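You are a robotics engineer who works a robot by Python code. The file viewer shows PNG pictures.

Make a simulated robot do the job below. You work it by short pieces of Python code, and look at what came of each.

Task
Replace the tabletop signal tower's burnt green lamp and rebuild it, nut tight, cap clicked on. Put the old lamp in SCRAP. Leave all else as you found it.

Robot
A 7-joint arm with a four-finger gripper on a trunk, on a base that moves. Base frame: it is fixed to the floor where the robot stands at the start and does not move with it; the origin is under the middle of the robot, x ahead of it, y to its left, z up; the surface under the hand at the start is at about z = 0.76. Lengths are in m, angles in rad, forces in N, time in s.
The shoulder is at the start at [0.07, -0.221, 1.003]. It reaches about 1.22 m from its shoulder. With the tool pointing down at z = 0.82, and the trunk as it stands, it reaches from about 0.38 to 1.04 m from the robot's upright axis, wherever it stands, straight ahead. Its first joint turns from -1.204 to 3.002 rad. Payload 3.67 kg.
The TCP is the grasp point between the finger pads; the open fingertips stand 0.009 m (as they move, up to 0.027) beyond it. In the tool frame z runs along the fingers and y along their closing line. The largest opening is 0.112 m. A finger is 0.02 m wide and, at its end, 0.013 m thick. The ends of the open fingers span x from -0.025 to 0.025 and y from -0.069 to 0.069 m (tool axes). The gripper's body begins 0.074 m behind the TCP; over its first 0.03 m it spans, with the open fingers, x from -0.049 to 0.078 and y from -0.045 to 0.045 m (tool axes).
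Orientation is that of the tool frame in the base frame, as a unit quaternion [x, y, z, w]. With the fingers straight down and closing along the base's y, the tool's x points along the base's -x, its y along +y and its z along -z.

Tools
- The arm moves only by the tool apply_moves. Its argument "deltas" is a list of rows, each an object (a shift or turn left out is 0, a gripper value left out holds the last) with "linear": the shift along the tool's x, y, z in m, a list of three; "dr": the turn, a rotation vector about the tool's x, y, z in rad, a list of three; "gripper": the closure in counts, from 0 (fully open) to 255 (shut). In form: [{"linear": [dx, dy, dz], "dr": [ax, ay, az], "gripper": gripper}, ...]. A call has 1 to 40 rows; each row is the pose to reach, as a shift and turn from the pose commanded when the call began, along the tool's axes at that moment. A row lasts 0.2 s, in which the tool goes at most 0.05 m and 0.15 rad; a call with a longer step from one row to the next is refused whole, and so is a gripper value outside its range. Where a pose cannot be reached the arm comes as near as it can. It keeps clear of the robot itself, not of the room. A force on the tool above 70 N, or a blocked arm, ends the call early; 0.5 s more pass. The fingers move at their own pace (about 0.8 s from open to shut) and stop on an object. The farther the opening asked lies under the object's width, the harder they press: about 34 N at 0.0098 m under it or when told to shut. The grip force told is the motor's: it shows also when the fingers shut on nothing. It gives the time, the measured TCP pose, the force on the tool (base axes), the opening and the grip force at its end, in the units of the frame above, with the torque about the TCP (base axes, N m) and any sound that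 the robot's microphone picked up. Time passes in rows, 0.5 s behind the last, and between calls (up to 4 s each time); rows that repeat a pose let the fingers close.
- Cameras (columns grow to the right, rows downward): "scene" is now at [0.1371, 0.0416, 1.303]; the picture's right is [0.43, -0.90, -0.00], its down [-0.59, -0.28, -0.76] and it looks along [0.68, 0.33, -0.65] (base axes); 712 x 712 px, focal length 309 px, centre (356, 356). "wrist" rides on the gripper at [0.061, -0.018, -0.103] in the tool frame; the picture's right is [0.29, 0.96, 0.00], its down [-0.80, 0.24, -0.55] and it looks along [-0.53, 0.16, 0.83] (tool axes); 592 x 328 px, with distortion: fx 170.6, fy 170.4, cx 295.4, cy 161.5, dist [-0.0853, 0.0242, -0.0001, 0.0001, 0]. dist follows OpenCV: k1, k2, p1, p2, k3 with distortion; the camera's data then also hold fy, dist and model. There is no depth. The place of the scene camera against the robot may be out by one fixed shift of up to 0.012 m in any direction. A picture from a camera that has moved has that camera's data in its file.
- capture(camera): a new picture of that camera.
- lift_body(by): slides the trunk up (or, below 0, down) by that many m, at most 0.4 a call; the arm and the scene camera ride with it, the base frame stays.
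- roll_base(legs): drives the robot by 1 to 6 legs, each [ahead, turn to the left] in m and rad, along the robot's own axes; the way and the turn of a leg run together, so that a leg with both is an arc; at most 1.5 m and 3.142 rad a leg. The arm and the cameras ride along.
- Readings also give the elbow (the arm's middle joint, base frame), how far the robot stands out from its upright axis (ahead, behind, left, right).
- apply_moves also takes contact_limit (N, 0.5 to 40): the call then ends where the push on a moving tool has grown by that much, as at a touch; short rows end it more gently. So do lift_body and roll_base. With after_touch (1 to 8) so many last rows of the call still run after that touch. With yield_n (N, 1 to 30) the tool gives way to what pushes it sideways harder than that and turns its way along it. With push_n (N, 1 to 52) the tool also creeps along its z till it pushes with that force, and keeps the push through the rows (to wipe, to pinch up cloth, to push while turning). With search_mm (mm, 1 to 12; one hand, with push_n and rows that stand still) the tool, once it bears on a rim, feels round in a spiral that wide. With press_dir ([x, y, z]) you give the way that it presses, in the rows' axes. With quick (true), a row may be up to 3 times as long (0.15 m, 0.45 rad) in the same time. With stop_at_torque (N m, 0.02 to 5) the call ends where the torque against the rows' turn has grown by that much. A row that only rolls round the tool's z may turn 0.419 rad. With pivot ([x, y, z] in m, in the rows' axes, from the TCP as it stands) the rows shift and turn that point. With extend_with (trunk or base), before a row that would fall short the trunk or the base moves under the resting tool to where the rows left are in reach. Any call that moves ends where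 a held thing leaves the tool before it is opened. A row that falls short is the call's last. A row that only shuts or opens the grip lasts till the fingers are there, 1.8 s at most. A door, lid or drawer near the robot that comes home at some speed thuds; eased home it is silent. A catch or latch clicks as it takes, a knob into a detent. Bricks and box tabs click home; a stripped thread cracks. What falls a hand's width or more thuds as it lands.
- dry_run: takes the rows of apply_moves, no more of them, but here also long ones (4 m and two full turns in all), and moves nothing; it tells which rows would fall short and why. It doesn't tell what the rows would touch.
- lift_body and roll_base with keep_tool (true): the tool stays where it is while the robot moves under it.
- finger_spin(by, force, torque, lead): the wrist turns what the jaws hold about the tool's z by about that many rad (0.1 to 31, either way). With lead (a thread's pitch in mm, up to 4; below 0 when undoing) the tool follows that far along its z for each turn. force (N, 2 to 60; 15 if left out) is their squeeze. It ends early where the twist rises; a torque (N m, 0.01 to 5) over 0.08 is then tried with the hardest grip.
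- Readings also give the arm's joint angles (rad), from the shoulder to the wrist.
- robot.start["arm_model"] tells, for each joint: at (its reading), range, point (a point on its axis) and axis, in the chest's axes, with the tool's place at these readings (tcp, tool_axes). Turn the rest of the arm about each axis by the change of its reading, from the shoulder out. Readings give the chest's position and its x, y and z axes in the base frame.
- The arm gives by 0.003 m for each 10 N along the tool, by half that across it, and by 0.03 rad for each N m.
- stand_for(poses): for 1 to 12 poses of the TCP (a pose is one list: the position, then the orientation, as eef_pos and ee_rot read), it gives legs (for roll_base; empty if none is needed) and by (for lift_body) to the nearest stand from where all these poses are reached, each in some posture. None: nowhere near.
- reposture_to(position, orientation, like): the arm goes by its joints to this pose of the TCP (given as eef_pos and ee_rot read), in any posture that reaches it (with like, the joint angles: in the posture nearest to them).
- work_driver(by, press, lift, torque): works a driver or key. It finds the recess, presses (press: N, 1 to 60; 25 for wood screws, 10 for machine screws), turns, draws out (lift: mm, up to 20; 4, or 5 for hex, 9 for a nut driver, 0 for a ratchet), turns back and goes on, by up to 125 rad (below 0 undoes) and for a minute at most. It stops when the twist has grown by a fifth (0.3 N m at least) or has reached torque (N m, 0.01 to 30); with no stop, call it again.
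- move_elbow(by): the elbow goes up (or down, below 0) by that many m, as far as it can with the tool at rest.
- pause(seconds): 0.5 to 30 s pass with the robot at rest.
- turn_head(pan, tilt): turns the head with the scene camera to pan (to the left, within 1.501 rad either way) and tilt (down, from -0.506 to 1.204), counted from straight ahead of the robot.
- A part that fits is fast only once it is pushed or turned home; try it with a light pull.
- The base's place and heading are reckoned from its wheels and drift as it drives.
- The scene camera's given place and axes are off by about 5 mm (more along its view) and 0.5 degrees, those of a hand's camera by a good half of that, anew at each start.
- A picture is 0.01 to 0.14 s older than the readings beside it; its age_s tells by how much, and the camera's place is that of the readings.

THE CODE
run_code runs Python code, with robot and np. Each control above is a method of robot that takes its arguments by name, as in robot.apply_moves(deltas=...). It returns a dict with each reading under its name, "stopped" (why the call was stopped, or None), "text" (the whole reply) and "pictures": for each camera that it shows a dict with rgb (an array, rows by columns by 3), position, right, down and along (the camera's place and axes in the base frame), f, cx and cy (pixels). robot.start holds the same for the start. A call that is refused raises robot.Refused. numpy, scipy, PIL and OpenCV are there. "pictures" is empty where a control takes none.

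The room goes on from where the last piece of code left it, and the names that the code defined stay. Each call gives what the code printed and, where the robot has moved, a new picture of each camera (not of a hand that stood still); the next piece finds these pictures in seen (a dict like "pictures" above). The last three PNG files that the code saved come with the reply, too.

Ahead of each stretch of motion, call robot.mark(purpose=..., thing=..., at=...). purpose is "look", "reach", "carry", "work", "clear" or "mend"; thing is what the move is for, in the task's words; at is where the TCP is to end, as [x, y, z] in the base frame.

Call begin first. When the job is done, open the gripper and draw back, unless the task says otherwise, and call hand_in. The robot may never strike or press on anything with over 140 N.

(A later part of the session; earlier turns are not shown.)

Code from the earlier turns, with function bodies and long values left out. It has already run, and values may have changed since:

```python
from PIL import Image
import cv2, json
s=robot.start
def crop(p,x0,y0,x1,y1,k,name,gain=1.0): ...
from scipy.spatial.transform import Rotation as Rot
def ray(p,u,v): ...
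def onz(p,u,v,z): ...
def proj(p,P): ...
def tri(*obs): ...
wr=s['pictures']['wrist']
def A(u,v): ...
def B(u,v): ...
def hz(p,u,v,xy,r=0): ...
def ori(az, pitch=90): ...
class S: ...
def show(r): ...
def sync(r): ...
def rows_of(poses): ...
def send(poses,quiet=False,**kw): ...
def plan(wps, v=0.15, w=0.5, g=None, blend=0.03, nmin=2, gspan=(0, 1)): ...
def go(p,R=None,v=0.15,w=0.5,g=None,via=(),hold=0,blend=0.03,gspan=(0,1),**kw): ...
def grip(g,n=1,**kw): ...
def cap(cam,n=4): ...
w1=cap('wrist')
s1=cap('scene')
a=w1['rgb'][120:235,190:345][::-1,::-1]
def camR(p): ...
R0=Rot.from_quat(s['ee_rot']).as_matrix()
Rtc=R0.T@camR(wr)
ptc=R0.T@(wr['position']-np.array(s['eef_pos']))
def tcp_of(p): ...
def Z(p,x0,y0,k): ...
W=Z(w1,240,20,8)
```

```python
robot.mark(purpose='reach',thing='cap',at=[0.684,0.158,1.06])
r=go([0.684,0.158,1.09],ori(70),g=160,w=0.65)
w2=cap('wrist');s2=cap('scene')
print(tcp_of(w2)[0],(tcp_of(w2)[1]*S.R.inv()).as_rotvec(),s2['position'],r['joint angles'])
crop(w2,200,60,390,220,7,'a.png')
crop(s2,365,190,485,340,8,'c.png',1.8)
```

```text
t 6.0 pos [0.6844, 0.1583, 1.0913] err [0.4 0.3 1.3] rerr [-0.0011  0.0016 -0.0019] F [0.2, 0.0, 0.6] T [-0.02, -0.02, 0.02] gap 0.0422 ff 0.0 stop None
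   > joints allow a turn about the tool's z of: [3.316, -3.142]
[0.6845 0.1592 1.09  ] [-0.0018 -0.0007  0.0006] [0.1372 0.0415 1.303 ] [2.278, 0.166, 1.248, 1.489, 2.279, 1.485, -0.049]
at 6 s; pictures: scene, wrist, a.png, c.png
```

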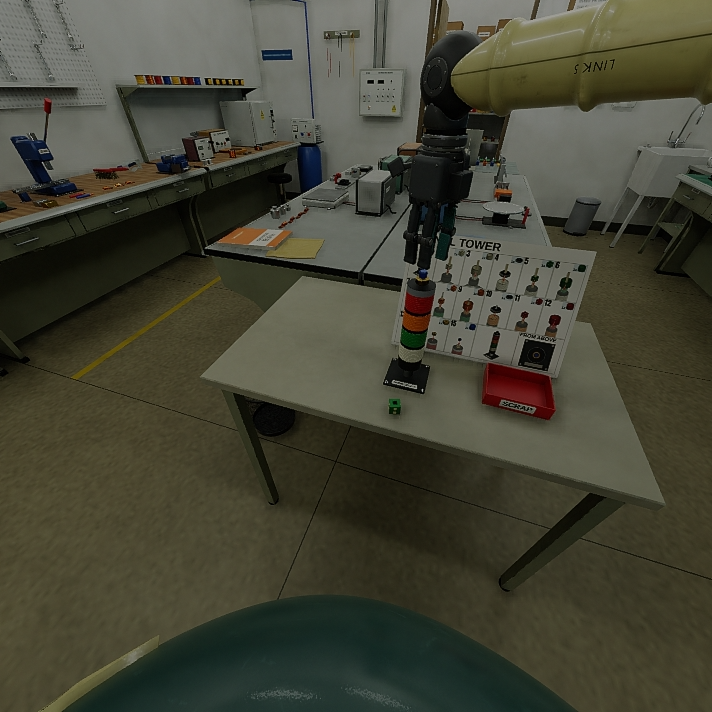

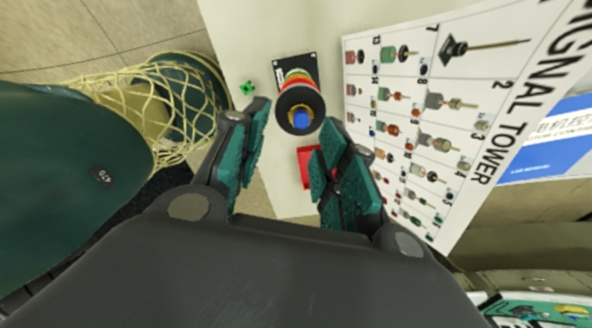

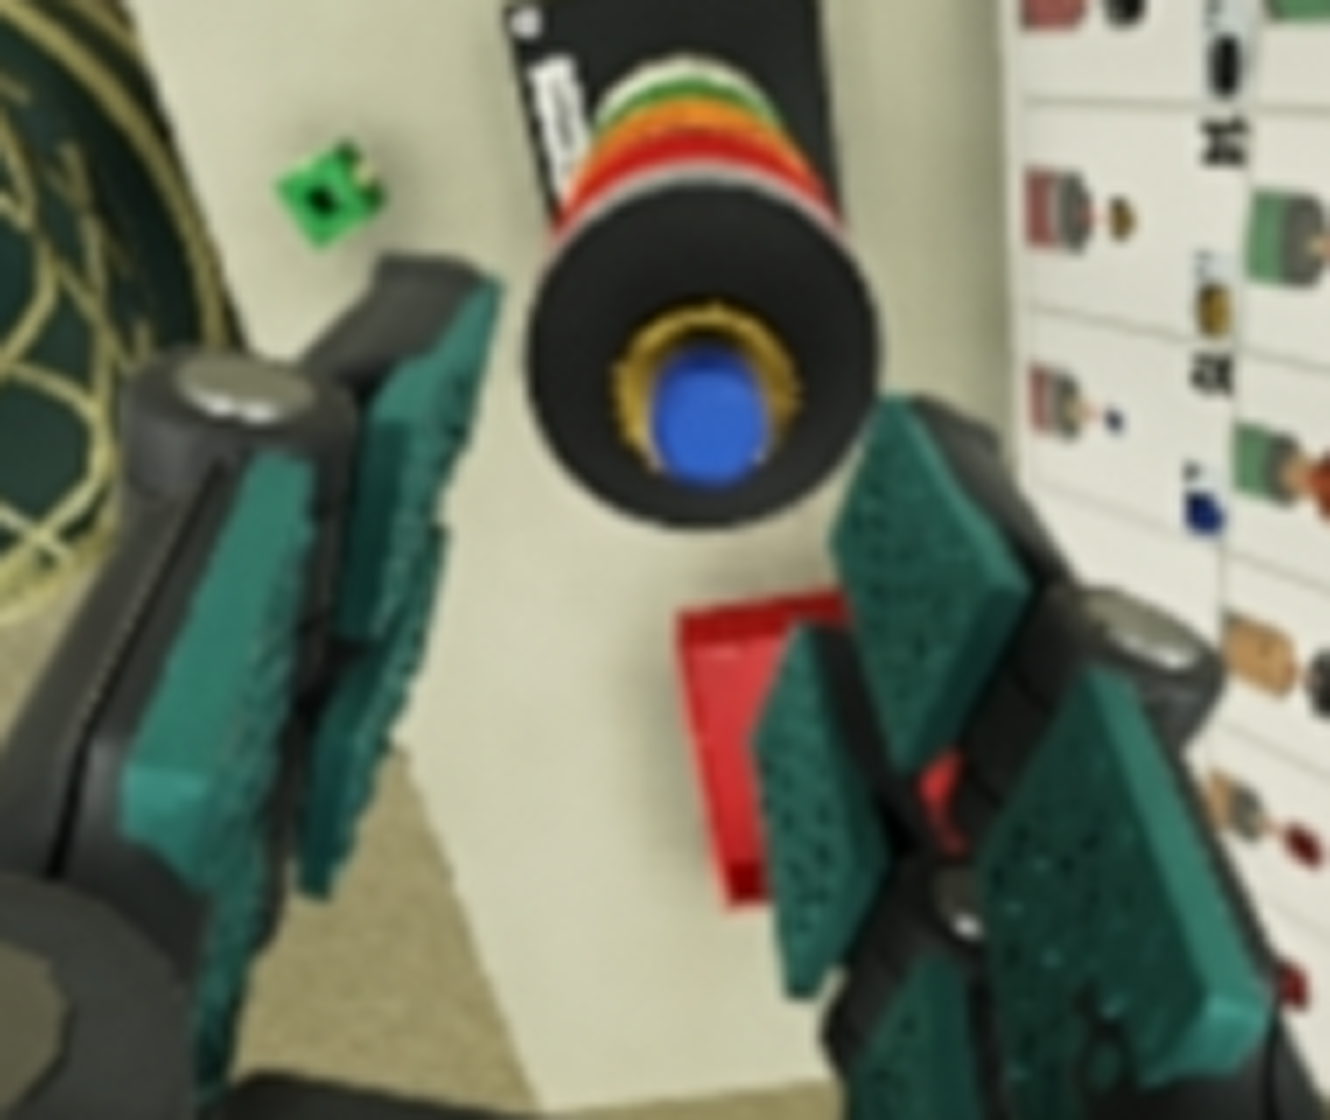

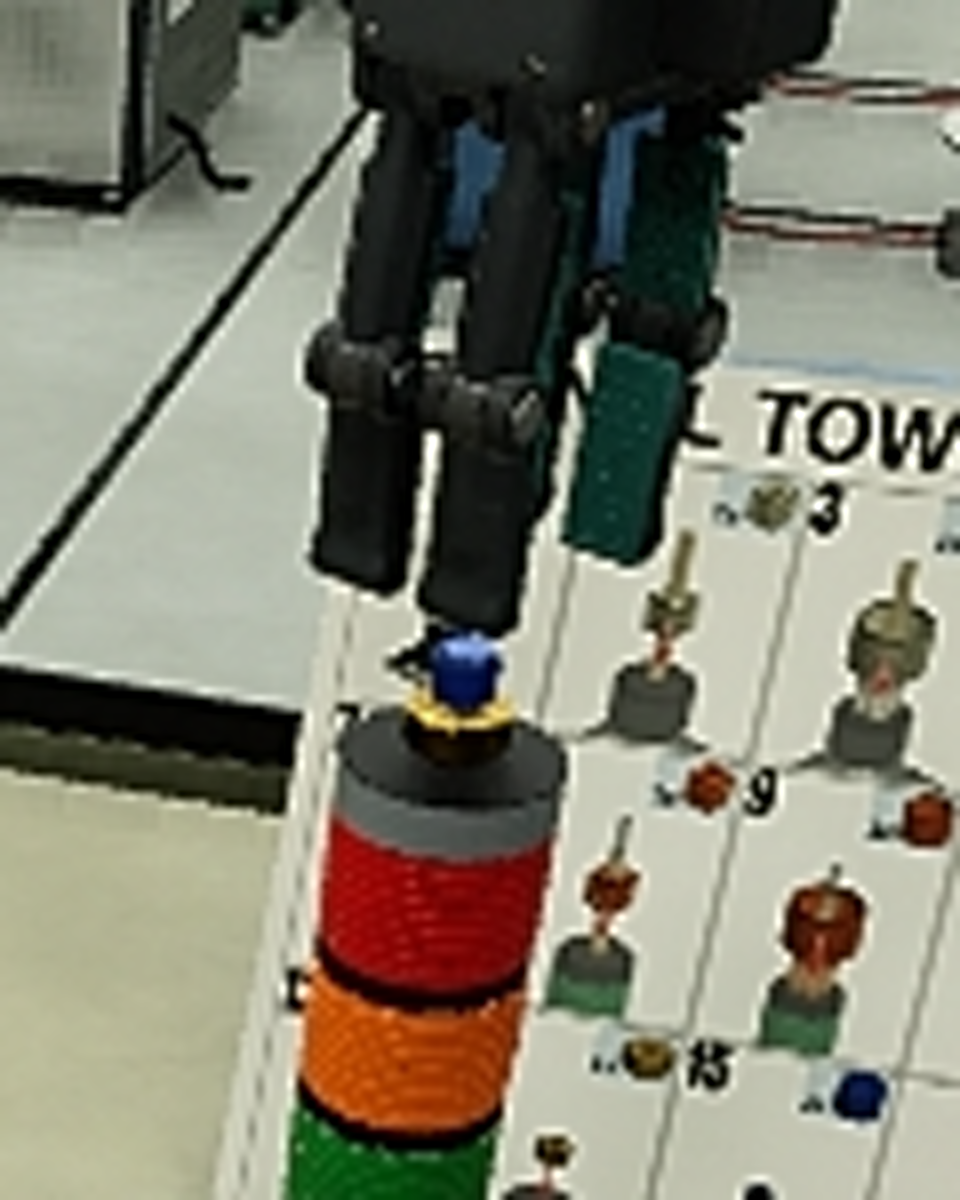

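```python
W2=Z(w2,200,60,7)
print('cap',tri(W2(709,430),W(329,966)))
print('nut',tri(W2(707,395),W(334,920)))
print('cover',tri(W2(703,353),W(340,880)))
print('lamp',tri(W2(320,200),W(318,131),B(510,184)))
print('FL',tri(W2(526,21),W(501,402),B(637,413)))
w2=cap('wrist',12)
a=np.rot90(w2['rgb'][10:260,335:545]).copy()
def sharp(a,s=1.0,k=1.5): return np.clip(a+k*(a-cv2.GaussianBlur(a,(0,0),s)),0,255)
crop(sharp(a),0,0,250,210,6,'a.png')
# fingertip corners in the tool frame, given the opening
def toolcam(p):
    q=dict(p);q['position']=ptc;q['right'],q['down'],q['along']=Rtc.T;return q
tc=toolcam(w2)
def ony(p,u,v,y):
    o,d=ray(p,u,v);return o+d*(y-o[1])/d[1]
T2=Z(tc,200,60,7)
for uv in [(882,398),(830,538),(803,625),(754,745),(1010,610),(893,795),(880,860),(790,997)]: print(uv,ony(*T2(*uv),0.0211),onz(*T2(*uv),0.026))
for uv in [(502,283),(445,527)]: print(uv,onz(*T2(*uv),0.026))
```

```text
cap (array([0.692 , 0.1587, 1.0266]), [np.float64(0.00260853054273527), np.float64(0.0026085305427352243)])
nut (array([0.6921, 0.1582, 1.0098]), [np.float64(0.002576383370230782), np.float64(0.002576383370230839)])
cover (array([0.6923, 0.1588, 0.992 ]), [np.float64(0.003417421887559594), np.float64(0.0034174218875595084)])
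lamp (array([0.5709, 0.1514, 0.7863]), [np.float64(0.00648373797410801), np.float64(0.00331700599001794), np.float64(0.0033804073220964482)])
FL (array([0.641 , 0.1969, 0.7639]), [np.float64(0.007061670562545807), np.float64(0.0034097666224074167), np.float64(0.004031542327390063)])
(882, 398) [0.0223 0.0211 0.04  ] [0.0261 0.0173 0.026 ]
(830, 538) [0.0034 0.0211 0.0378] [0.0083 0.0178 0.026 ]
(803, 625) [-0.0078  0.0211  0.034 ] [-0.0038  0.0188  0.026 ]
(754, 745) [-0.0278  0.0211  0.0337] [-0.0228  0.0189  0.026 ]
(1010, 610) [ 0.0255  0.0211 -0.0201] [0.0057 0.0427 0.026 ]
(893, 795) [ 0.0029  0.0211 -0.016 ] [-0.0252  0.0398  0.026 ]
(880, 860) [-0.0018  0.0211 -0.0199] [-0.0366  0.0426  0.026 ]
(790, 997) [-0.0249  0.0211 -0.0161] [-0.0665  0.0399  0.026 ]
(502, 283) [ 0.0262 -0.0259  0.026 ]
(445, 527) [-0.0034 -0.0262  0.026 ]
at 6 s; pictures: a.png
```

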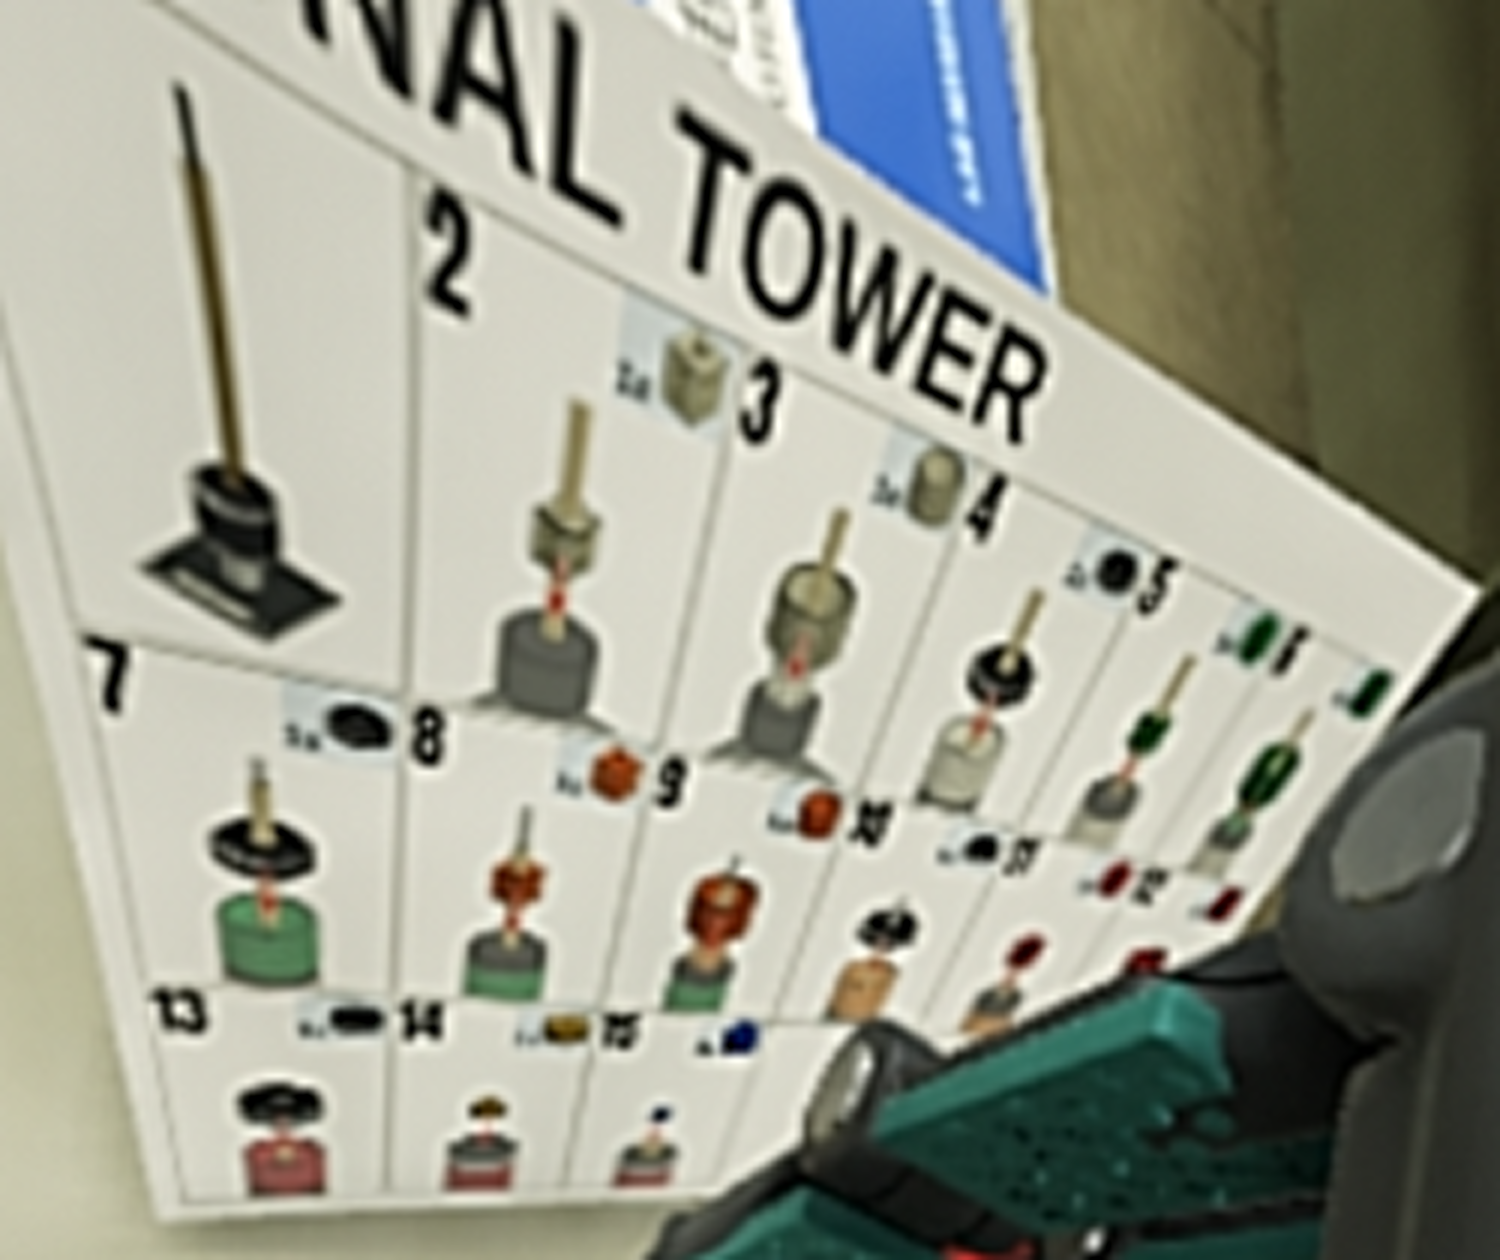

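```python
def tiles(items,name,h=14,k=10,cols=5,gain=None):
    ims=[]
    for i,(p,u,v) in enumerate(items):
        u0,v0=int(round(u)),int(round(v))
        a=np.pad(np.asarray(p['rgb'],float),((h,h+1),(h,h+1),(0,0)))[v0:v0+2*h+1,u0:u0+2*h+1]
        if 'dist' not in p: a=a*1.8
        a=cv2.resize(np.clip(a,0,255).astype(np.uint8),None,fx=k,fy=k,interpolation=cv2.INTER_CUBIC)
        c=(int((u-u0+h+.5)*k),int((v-v0+h+.5)*k))
        cv2.drawMarker(a,c,(255,0,255),cv2.MARKER_CROSS,14,1);cv2.putText(a,str(i),(4,18),0,.6,(255,255,0),2)
        ims.append(np.pad(a,((0,10),(0,10),(0,0))))
    while len(ims)%cols: ims.append(ims[0]*0)
    Image.fromarray(np.vstack([np.hstack(ims[i:i+cols]) for i in range(0,len(ims),cols)])).save(name)
def blob(p,u,v,sign=1,rad=2.0,ch=None):
    g=np.asarray(p['rgb'],float);g=g.mean(2) if ch is None else g[...,ch]
    u0,v0=int(round(u)),int(round(v));a=cv2.GaussianBlur(g[v0-8:v0+9,u0-8:u0+9],(0,0),0.6)*sign
    a=cv2.resize(a,None,fx=20,fy=20,interpolation=cv2.INTER_LANCZOS4);a=cv2.GaussianBlur(a,(0,0),6)
    yy,xx=np.mgrid[:340,:340];X=(xx+.5)/20-.5+u0-8;Y=(yy+.5)/20-.5+v0-8
    a[np.hypot(X-u,Y-v)>rad]=-1e9;i=np.argmax(a);return (p,X.flat[i],Y.flat[i])
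s0=dict(s1)
def A1(u,v): return (s1,)+A(u,v)[1:]
obs={
'FL':[blob(*A1(92,1015),rad=1),blob(*B(637,413),rad=1),blob(*W(501,402),rad=1),blob(*W2(526,21),rad=1)],
'FR':[blob(*A1(378,1083),rad=1),blob(*B(367,381),rad=1),blob(*W(221,461),rad=1)],
'BL':[blob(*A1(158,832),rad=1),blob(*B(623,635),rad=1),blob(*W(546,683),rad=1),blob(w2,312.5,55.5)],
'lamp':[blob(*A1(160,1180),-1,1,1),blob(*B(510,184),-1,1,1),blob(*W(318,131),-1,1,1),blob(*W2(320,200),-1,1,1)],
'c1':[(s1,201,376),(wr,423,119)],
'c2':[(s1,664,503),(wr,27,50),(w1,79,62),(w2,277,219)],
'c3':[(s1,301,277),(w1,438,182)],
'shBL':[(s1,392,342),(wr,266,177.5),(w1,320,126),(w2,341.5,36)],
'shTR':[(s1,596,251.5),(w2,446,256)],
'cap':[A1(388,135),W(329,966),W2(709,430)],
}
L=[o for k in obs for o in obs[k]]
print([(i,k) for i,k in enumerate([k for k in obs for o in obs[k]])])
tiles(L[:15],'a.png');tiles(L[15:],'b.png')
```

```text
[(0, 'FL'), (1, 'FL'), (2, 'FL'), (3, 'FL'), (4, 'FR'), (5, 'FR'), (6, 'FR'), (7, 'BL'), (8, 'BL'), (9, 'BL'), (10, 'BL'), (11, 'lamp'), (12, 'lamp'), (13, 'lamp'), (14, 'lamp'), (15, 'c1'), (16, 'c1'), (17, 'c2'), (18, 'c2'), (19, 'c2'), (20, 'c2'), (21, 'c3'), (22, 'c3'), (23, 'shBL'), (24, 'shBL'), (25, 'shBL'), (26, 'shBL'), (27, 'shTR'), (28, 'shTR'), (29, 'cap'), (30, 'cap'), (31, 'cap')]
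at 6 s; pictures: a.png, b.png
```

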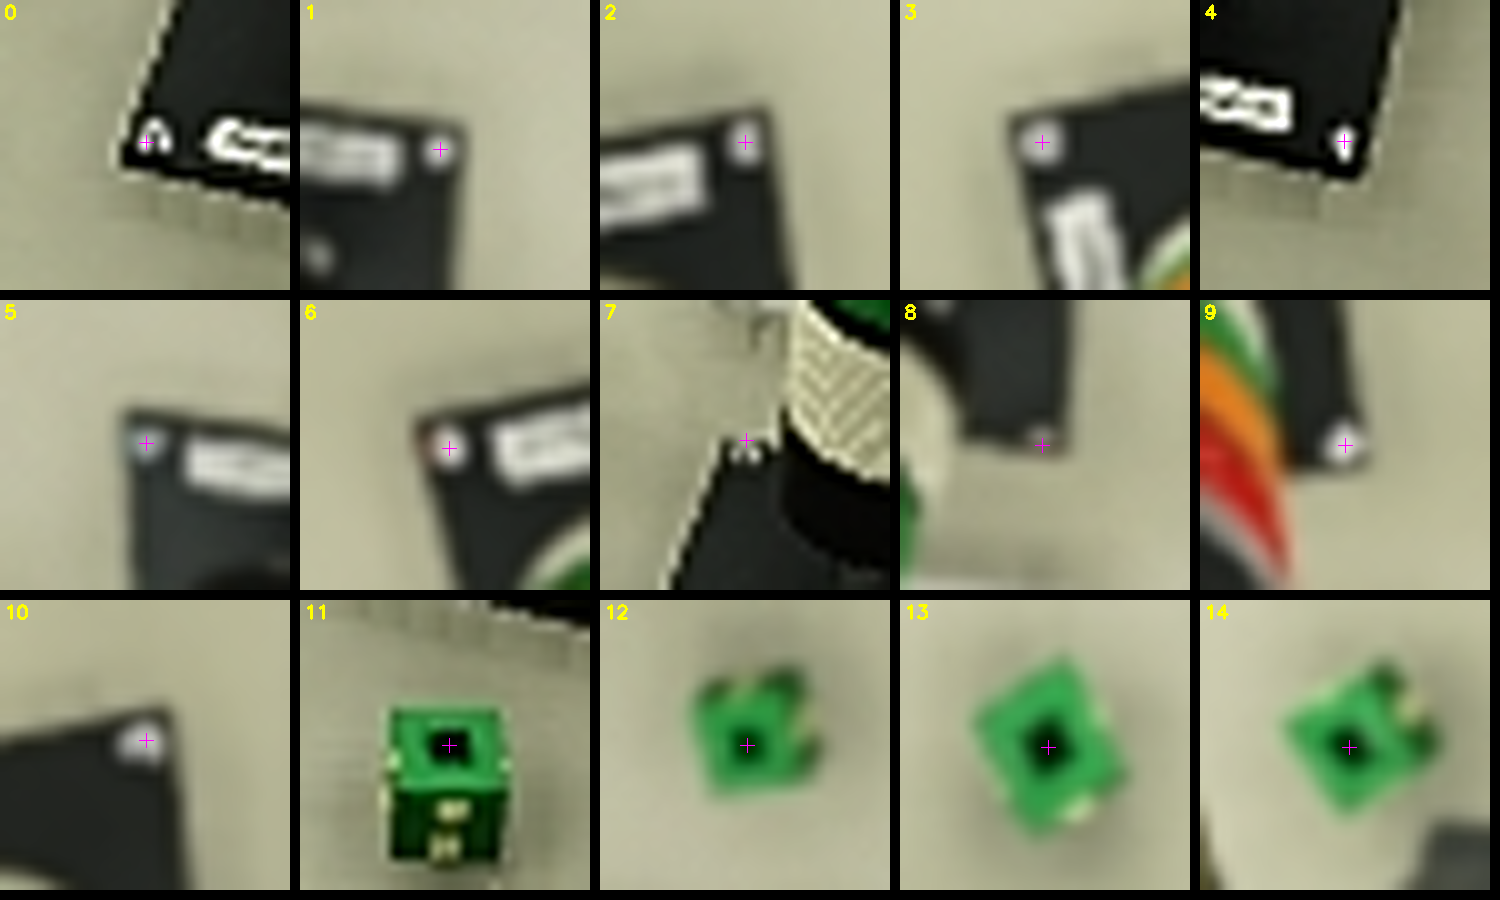

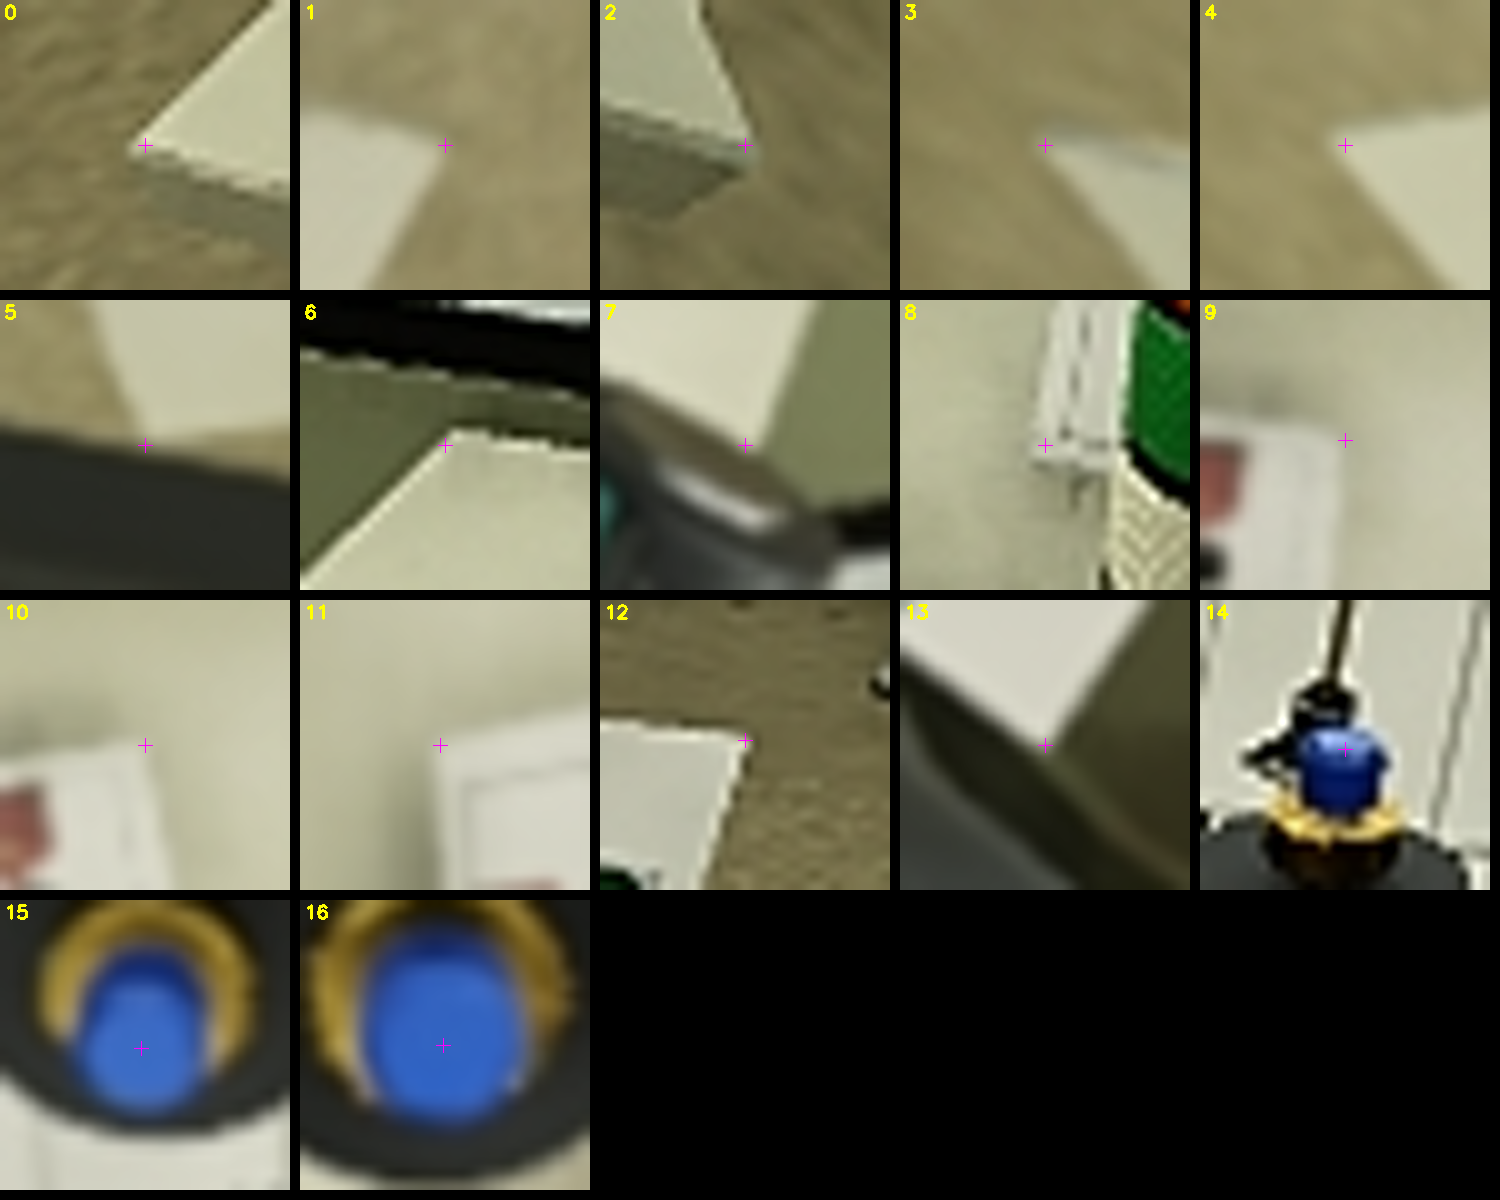

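```python
from scipy.optimize import least_squares
from scipy.ndimage import map_coordinates
obs['FL'][0]=A1(92,1015);obs['BL'][0]=A1(158,834);obs['BL'][3]=(w2,obs['BL'][3][1]-.4,obs['BL'][3][2]+.1)
obs['c1']=[(s1,199.6,376.5),(wr,423.3,119)]
obs['c2']=[(s1,665,504.5),(wr,26.5,50),(w1,77.7,61.2),(w2,277,218.8)]
del obs['c3']
obs['shBL']=[(s1,390.7,343),(wr,266.3,177),(w1,320,125.6),(w2,341.1,35.8)]
obs['shTR']=[(s1,596.4,251.5),(w2,446,256)]
def edgepts(p,cu,cv,r0,angs,w=4,f=lambda a:a.mean(2),sign=1):
    g=f(np.asarray(p['rgb'],float));out=[]
    for a in np.radians(angs):
        rr=np.arange(r0-w,r0+w,0.05);val=map_coordinates(g,[cv+rr*np.sin(a),cu+rr*np.cos(a)],order=3)
        d=np.gradient(val)*sign;i=np.argmax(d);m=np.abs(rr-rr[i])<1.2;ww=np.clip(d[m]-0.5*d[i],0,None);r=(rr[m]*ww).sum()/ww.sum()
        out.append((cu+r*np.cos(a),cv+r*np.sin(a)))
    return np.array(out)
e1=edgepts(*W(340,880),20.5,np.r_[0:360:12]);e2=edgepts(*W2(703,353),25,np.r_[0:360:12])
def overlay(p,x0,y0,x1,y1,k,pts,name,gain=1):
    a=cv2.resize(np.clip(np.asarray(p['rgb'],float)[y0:y1,x0:x1]*gain,0,255).astype(np.uint8),None,fx=k,fy=k,interpolation=cv2.INTER_CUBIC)
    for u,v in pts: cv2.circle(a,(int((u-x0+.5)*k),int((v-y0+.5)*k)),2,(255,0,255),-1)
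    Image.fromarray(a).save(name)
overlay(w1,250,100,315,160,10,e1,'a.png');overlay(w2,268,78,333,143,10,e2,'b.png')
def corr(p,c):
    q=dict(p);R=camR(p);q['position']=p['position']+R@c[:3];R2=R@Rot.from_rotvec(c[3:6]).as_matrix();q['right'],q['down'],q['along']=R2.T;return q
keys=list(obs)
def res(x,verbose=False):
    cw,cs=x[:6],x[6:12];cov=x[12:16];P=x[16:].reshape(-1,3);out=[]
    for k,X in zip(keys,P):
        for p,u,v in obs[k]:
            e=proj(corr(p,cw if 'dist' in p else cs),X)[0]-(u,v);out+=list(e/0.3)
            if verbose:print(k,np.round(e,2),end='; ')
    for p,e in ((w1,e1),(w2,e2)):
        q=corr(p,cw)
        d=[(np.linalg.norm(onz(q,u,v,cov[2])[:2]-cov[:2])-cov[3]) for u,v in e];out+=list(np.array(d)/0.0006)
        if verbose:print('\ncircle',np.round(np.array(d)*1e3,1))
    out+=list((P[keys.index('cap')][:2]-cov[:2])/0.0005)
    out+=list(((P[1]+P[2])[:2]/2-cov[:2])/0.0007)+[(P[0][2]-P[1][2])/.0005,(P[0][2]-P[2][2])/.0005,(P[4][2]-P[5][2])/.001]
    out+=list(cw[:3]/0.003)+list(cw[3:]/0.005)+list(cs[:3]/0.008)+list(cs[3:]/0.009)
    return np.array(out)
x0=np.r_[np.zeros(12),0.686,0.16,1.015,0.028,np.concatenate([tri(*obs[k])[0] for k in keys])]
f=least_squares(res,x0,loss='soft_l1',x_scale=0.001);res(f.x,True)
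sd=np.sqrt(np.diag(np.linalg.inv(f.jac.T@f.jac)))
print('cw',f.x[:6],sd[:6],'\ncs',f.x[6:12],sd[6:12],'\ncover',f.x[12:16],sd[12:16])
for k,X,e in zip(keys,f.x[16:].reshape(-1,3),sd[16:].reshape(-1,3)):print(k,X,e)
CW,CS=f.x[:6].copy(),f.x[6:12].copy()
T2=Z(corr(tc,CW),200,60,7)
for uv in [(882,398),(830,538),(803,625),(754,745),(1010,610),(893,795),(880,860),(790,997)]: print(uv,ony(*T2(*uv),0.0211),onz(*T2(*uv),0.026))
for uv in [(502,283),(445,527)]: print(uv,onz(*T2(*uv),0.026))
```

```text
FL [ 0.07 -0.05]; FL [-0.09  0.38]; FL [ 0.42 -0.06]; FL [-0.19  0.21]; FR [-0.2  -0.01]; FR [-0.12 -0.01]; FR [-0.15  0.09]; BL [-0.06  0.29]; BL [ 0.35 -0.26]; BL [-0.02  0.15]; BL [0.21 0.17]; lamp [-0.02  0.08]; lamp [-0.12  0.21]; lamp [ 0.23 -0.35]; lamp [0.22 0.12]; c1 [ 0.05 -0.09]; c1 [ 0.05 -0.09]; c2 [-0.03 -0.07]; c2 [ 0.08 -0.82]; c2 [-0.16  0.23]; c2 [ 0.34 -0.46]; shBL [-0.03  0.28]; shBL [-0.49  0.23]; shBL [0.19 0.13]; shBL [-0.11 -0.04]; shTR [ 0.05 -0.15]; shTR [-0.05 -0.12]; cap [ 0.14 -0.07]; cap [-0.19  0.03]; cap [-0.12 -0.18]; 
circle [ 0.1  0.2 -0.1 -0.2 -0.1  0.   0.  -0.3 -0.2 -0.1 -0.  -0.1 -0.1 -0.2
  0.3 -0.3 -0.1  0.1  0.3  3.5 -0.2 -0.4 -0.2 -0.3 -0.1 -0.2 -0.3 -0.1
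 -0.  -0.3]

circle [ 0.1  0.2 -0.6 -0.2  0.2  0.1  0.2  0.2  0.1 -0.1  0.   0.1  0.2  0.2
  0.1 -0.1  0.3  0.2  0.   0.   0.  -0.   0.1 -0.1  0.2  0.1 -0.1  0.1
  0.2  0.3]
cw [ 0.0034  0.0049  0.0014 -0.0027 -0.0033  0.0065] [0.0004 0.0021 0.0031 0.0018 0.0016 0.0024] 
cs [ 0.0054 -0.      0.0043 -0.0022  0.003  -0.0015] [0.0023 0.0041 0.003  0.0041 0.0031 0.002 ] 
cover [0.6931 0.16   1.0132 0.0273] [0.0002 0.0002 0.0039 0.0002]
FL [0.6452 0.1975 0.7705] [0.0006 0.0005 0.004 ]
FR [0.6563 0.1128 0.7704] [0.0006 0.0006 0.004 ]
BL [0.7297 0.208  0.7708] [0.0007 0.0006 0.004 ]
lamp [0.5759 0.1525 0.79  ] [0.0006 0.0004 0.004 ]
c1 [0.4679 0.6213 0.7628] [0.0014 0.0029 0.0044]
c2 [ 0.5847 -0.3393  0.763 ] [0.0013 0.0022 0.0043]
shBL [0.7884 0.2402 0.7703] [0.0011 0.0007 0.0044]
shTR [ 0.9873 -0.1554  1.0277] [0.0021 0.0021 0.0039]
cap [0.6933 0.1601 1.0397] [0.0003 0.0003 0.0038]
(882, 398) [0.0226 0.0211 0.0215] [0.0214 0.0223 0.026 ]
(830, 538) [0.0059 0.0211 0.02  ] [0.0034 0.0227 0.026 ]
(803, 625) [-0.0042  0.0211  0.0168] [-0.0089  0.0237  0.026 ]
(754, 745) [-0.0222  0.0211  0.017 ] [-0.0281  0.0236  0.026 ]
(1010, 610) [ 0.0256  0.0211 -0.0313] [0.0005 0.0479 0.026 ]
(893, 795) [ 0.0053  0.0211 -0.0275] [-0.0308  0.0448  0.026 ]
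(880, 860) [ 0.0012  0.0211 -0.0309] [-0.0424  0.0476  0.026 ]
(790, 997) [-0.0197  0.0211 -0.0272] [-0.0728  0.0446  0.026 ]
(502, 283) [ 0.0219 -0.0214  0.026 ]
(445, 527) [-0.0081 -0.022   0.026 ]
at 6 s; pictures: a.png, b.png
```

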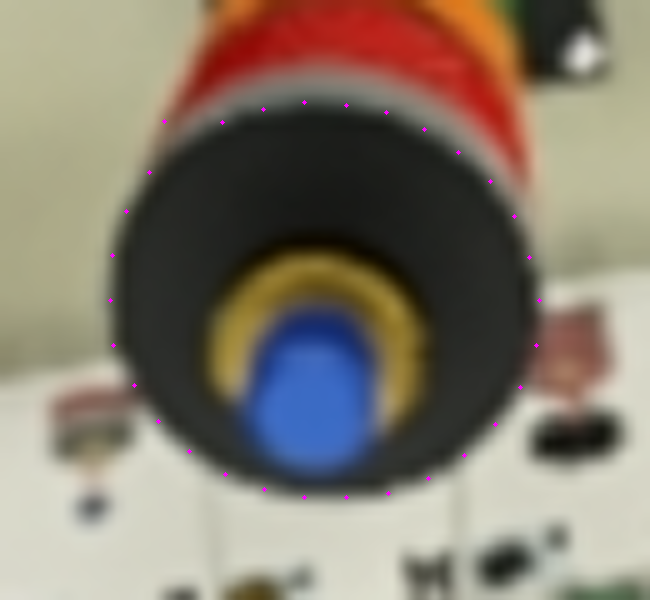

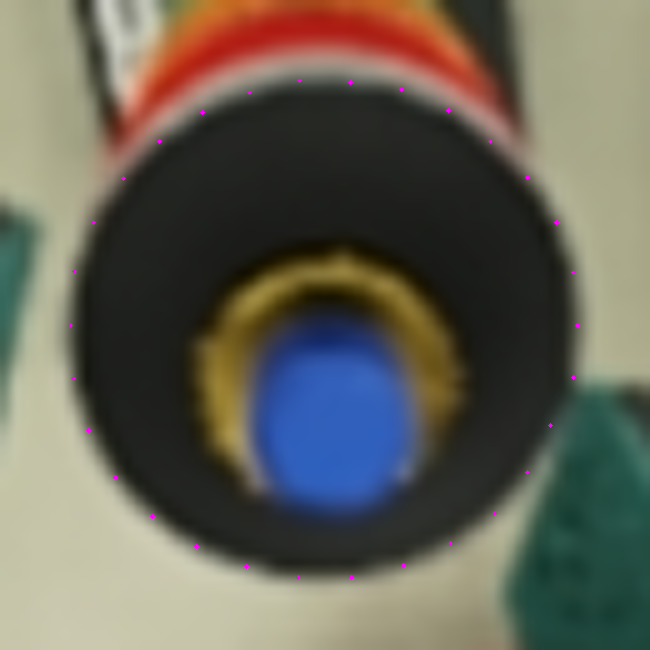

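```python
CW[:3]+=Rtc.T@np.array([0,0,0.003]);CS[:3]+=camR(s1).T@np.array([0,0,-0.003])
def look(n=3):
    w,sn=cap('wrist',n),cap('scene',n);P,R=tcp_of(w)
    w=corr(w,CW);w['P'],w['R']=P,R;sn=corr(sn,CS)
    print('tcp now',P,'err',np.round((P-S.p)*1e3,1),np.round((R*S.R.inv()).as_rotvec(),4))
    return w,sn
AX=np.array([0.6931,0.1600])
def ax(z,d=(0,0)): return np.r_[AX+d,z]
robot.mark(purpose='reach',thing='cap',at=ax(1.053).tolist())
r=go(ax(1.053),via=[(ax(1.072),None)],g=185,v=0.05,blend=0.01)
w3,s3=look()
overlay(w3,230,70,370,200,8,proj(w3,[ax(1.0367),ax(1.023),ax(1.010)]),'a.png')
crop(s3,385,230,465,320,12,'c.png',2.2)
```

```text
t 8.1 pos [0.6927, 0.1596, 1.0527] err [-0.4 -0.4 -0.3] rerr [-0.0011  0.0016 -0.0008] F [-0.3, 0.2, 0.1] T [-0.02, -0.04, 0.01] gap 0.0318 ff 0.1 stop None
   > joints allow a turn about the tool's z of: [3.316, -3.142]
tcp now [0.693  0.1603 1.0528] err [-0.1  0.3 -0.2] [-0.0016  0.0002  0.0009]
at 8 s; pictures: scene, wrist, a.png, c.png
```

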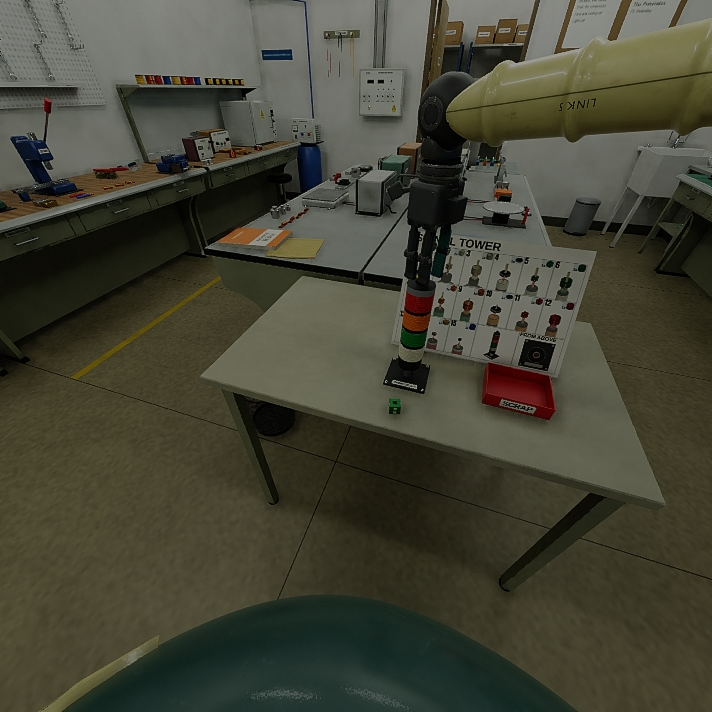

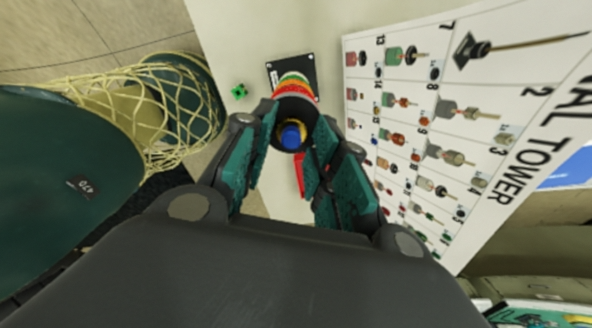

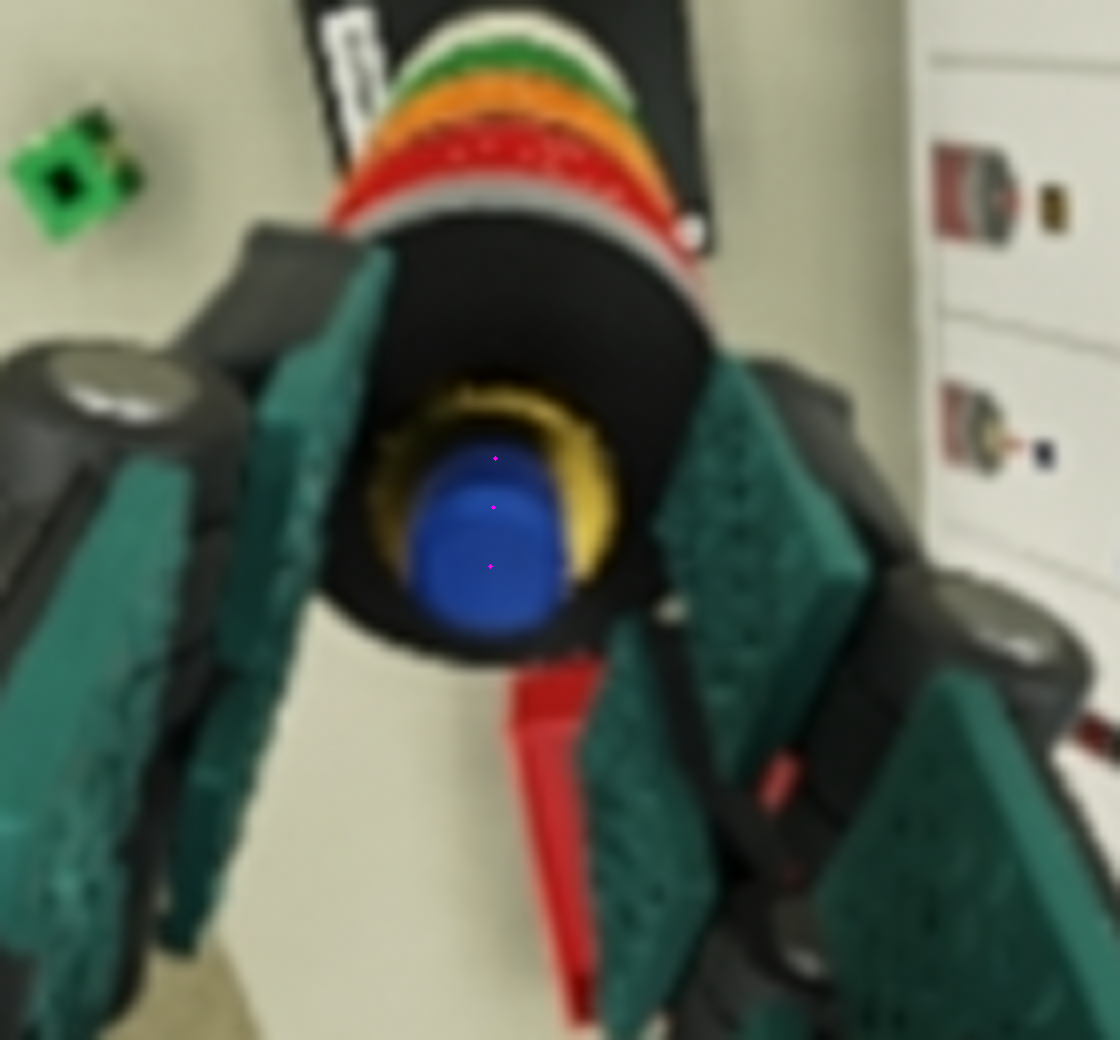

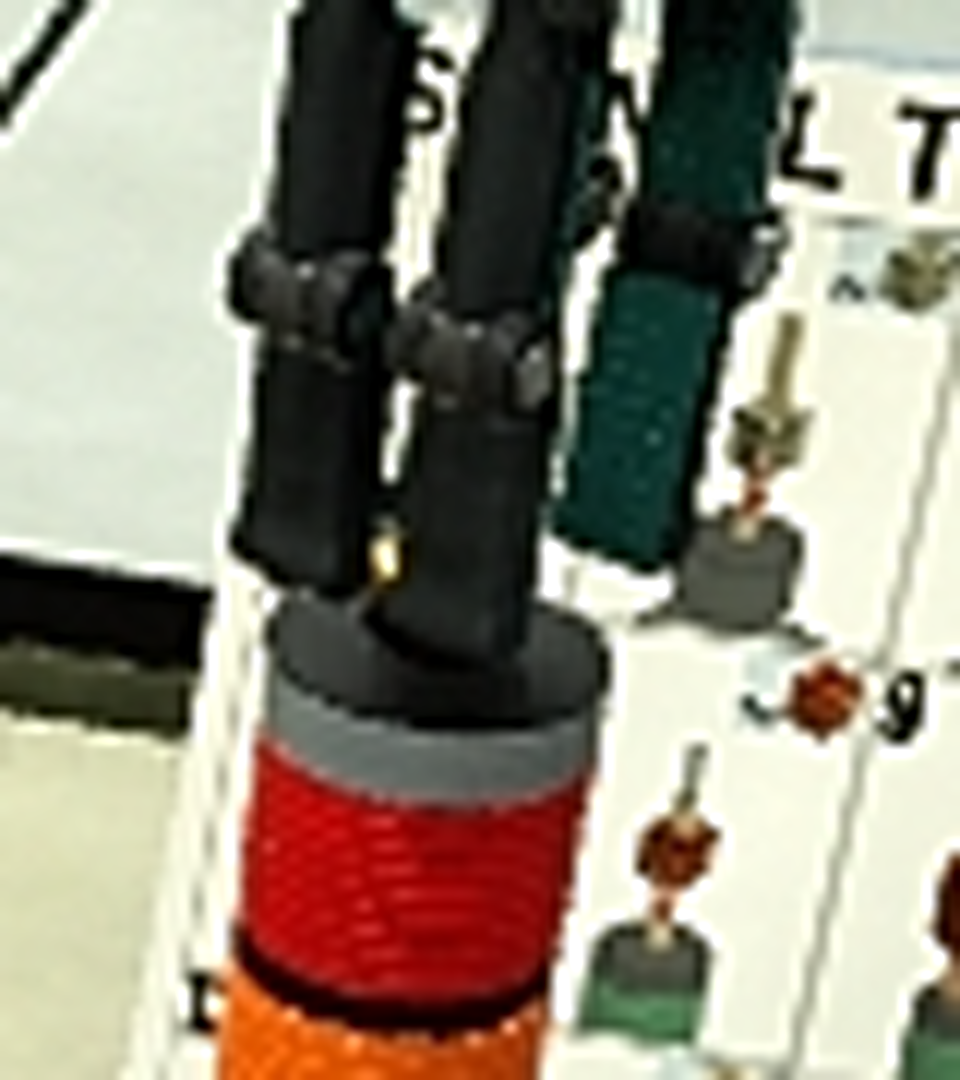

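```python
r=send([(S.p,S.R,g) for g in (205,220,235,255,255)])
w4,s4=look()
crop(w4,230,70,370,200,7,'a.png')
```

```text
t 10.1 pos [0.6934, 0.16, 1.053] err [0.3 0.  0. ] rerr [ 0.0016  0.0011 -0.0008] F [-1.0, 1.4, 0.9] T [-0.01, 0.01, -0.02] gap 0.012 ff 33.1 stop None
   > mean force: [-0.12, 0.91, 0.3]
   > joints allow a turn about the tool's z of: [3.316, -3.142]
tcp now [0.6928 0.1599 1.0538] err [-0.3 -0.1  0.8] [0.0018 0.0008 0.0013]
at 10 s; pictures: scene, wrist, a.png
```

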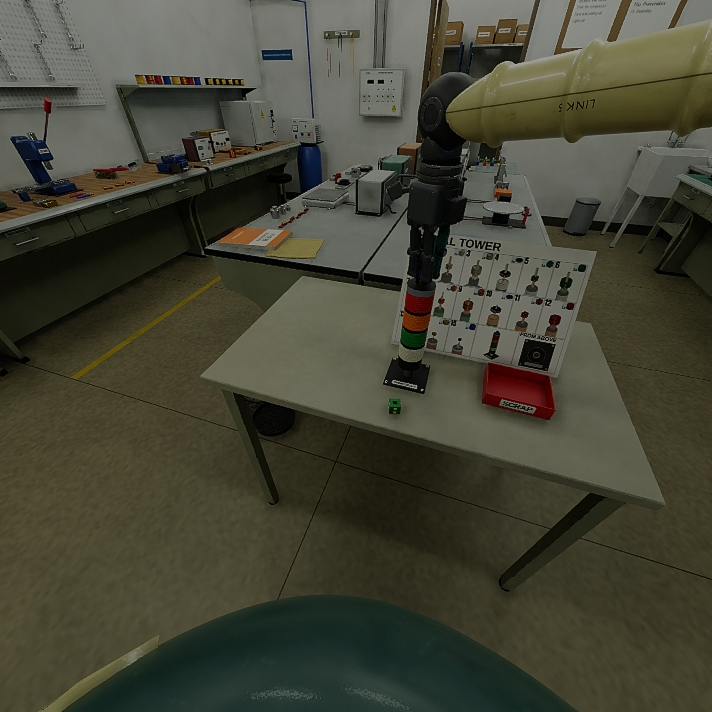

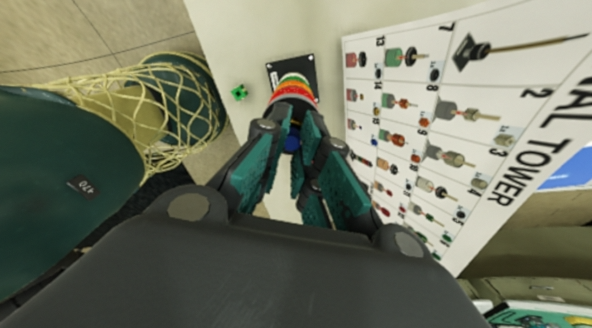

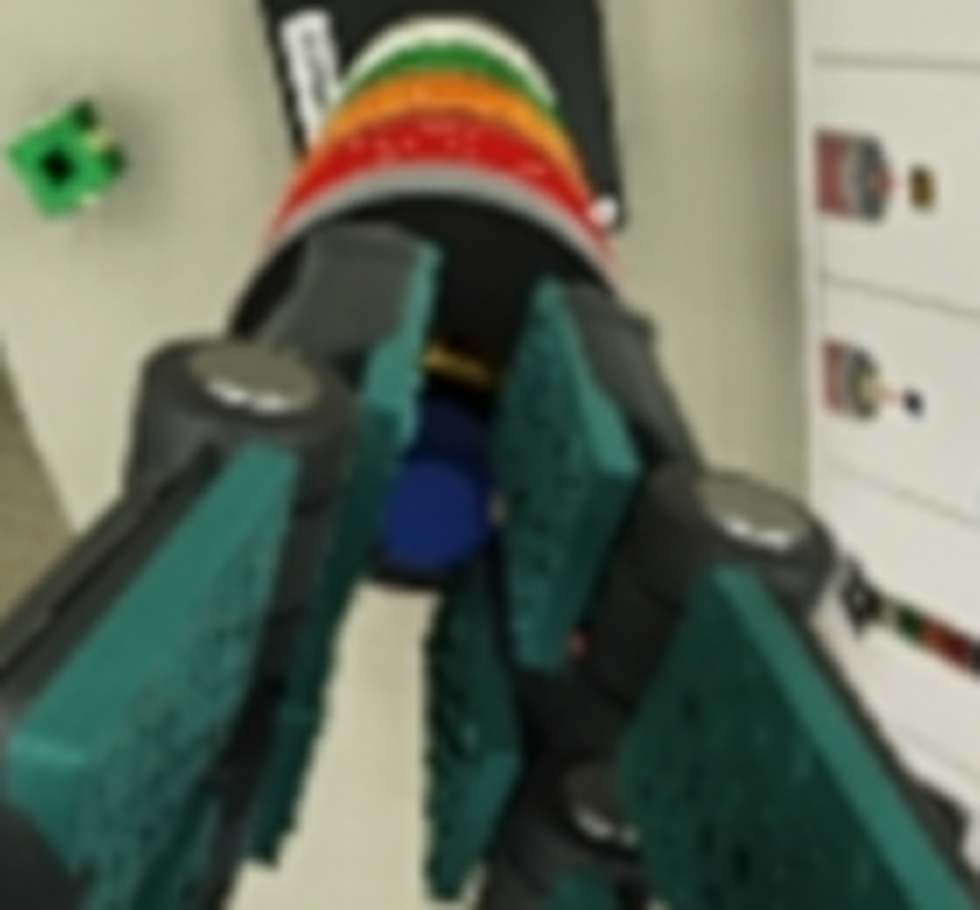

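```python
robot.mark(purpose='work',thing='cap',at=ax(1.075).tolist())
r=go(ax(1.070),v=0.015,contact_limit=38)
w5,s5=look()
crop(w5,230,70,370,200,7,'a.png')
crop(s5,375,230,465,400,7,'c.png',2.0)
```

```text
t 12.1 pos [0.6943, 0.1591, 1.0712] err [ 1.2 -0.9  1.2] rerr [ 0.0016  0.0011 -0.0019] F [-0.5, 0.1, 0.6] T [-0.01, -0.01, -0.01] gap 0.012 ff 33.1 stop None
   > joints allow a turn about the tool's z of: [3.316, -3.142]
   > heard: pop
tcp now [0.6933 0.1595 1.0707] err [ 0.2 -0.5  0.7] [0.0005 0.0019 0.0007]
at 12 s; pictures: scene, wrist, a.png, c.png
```

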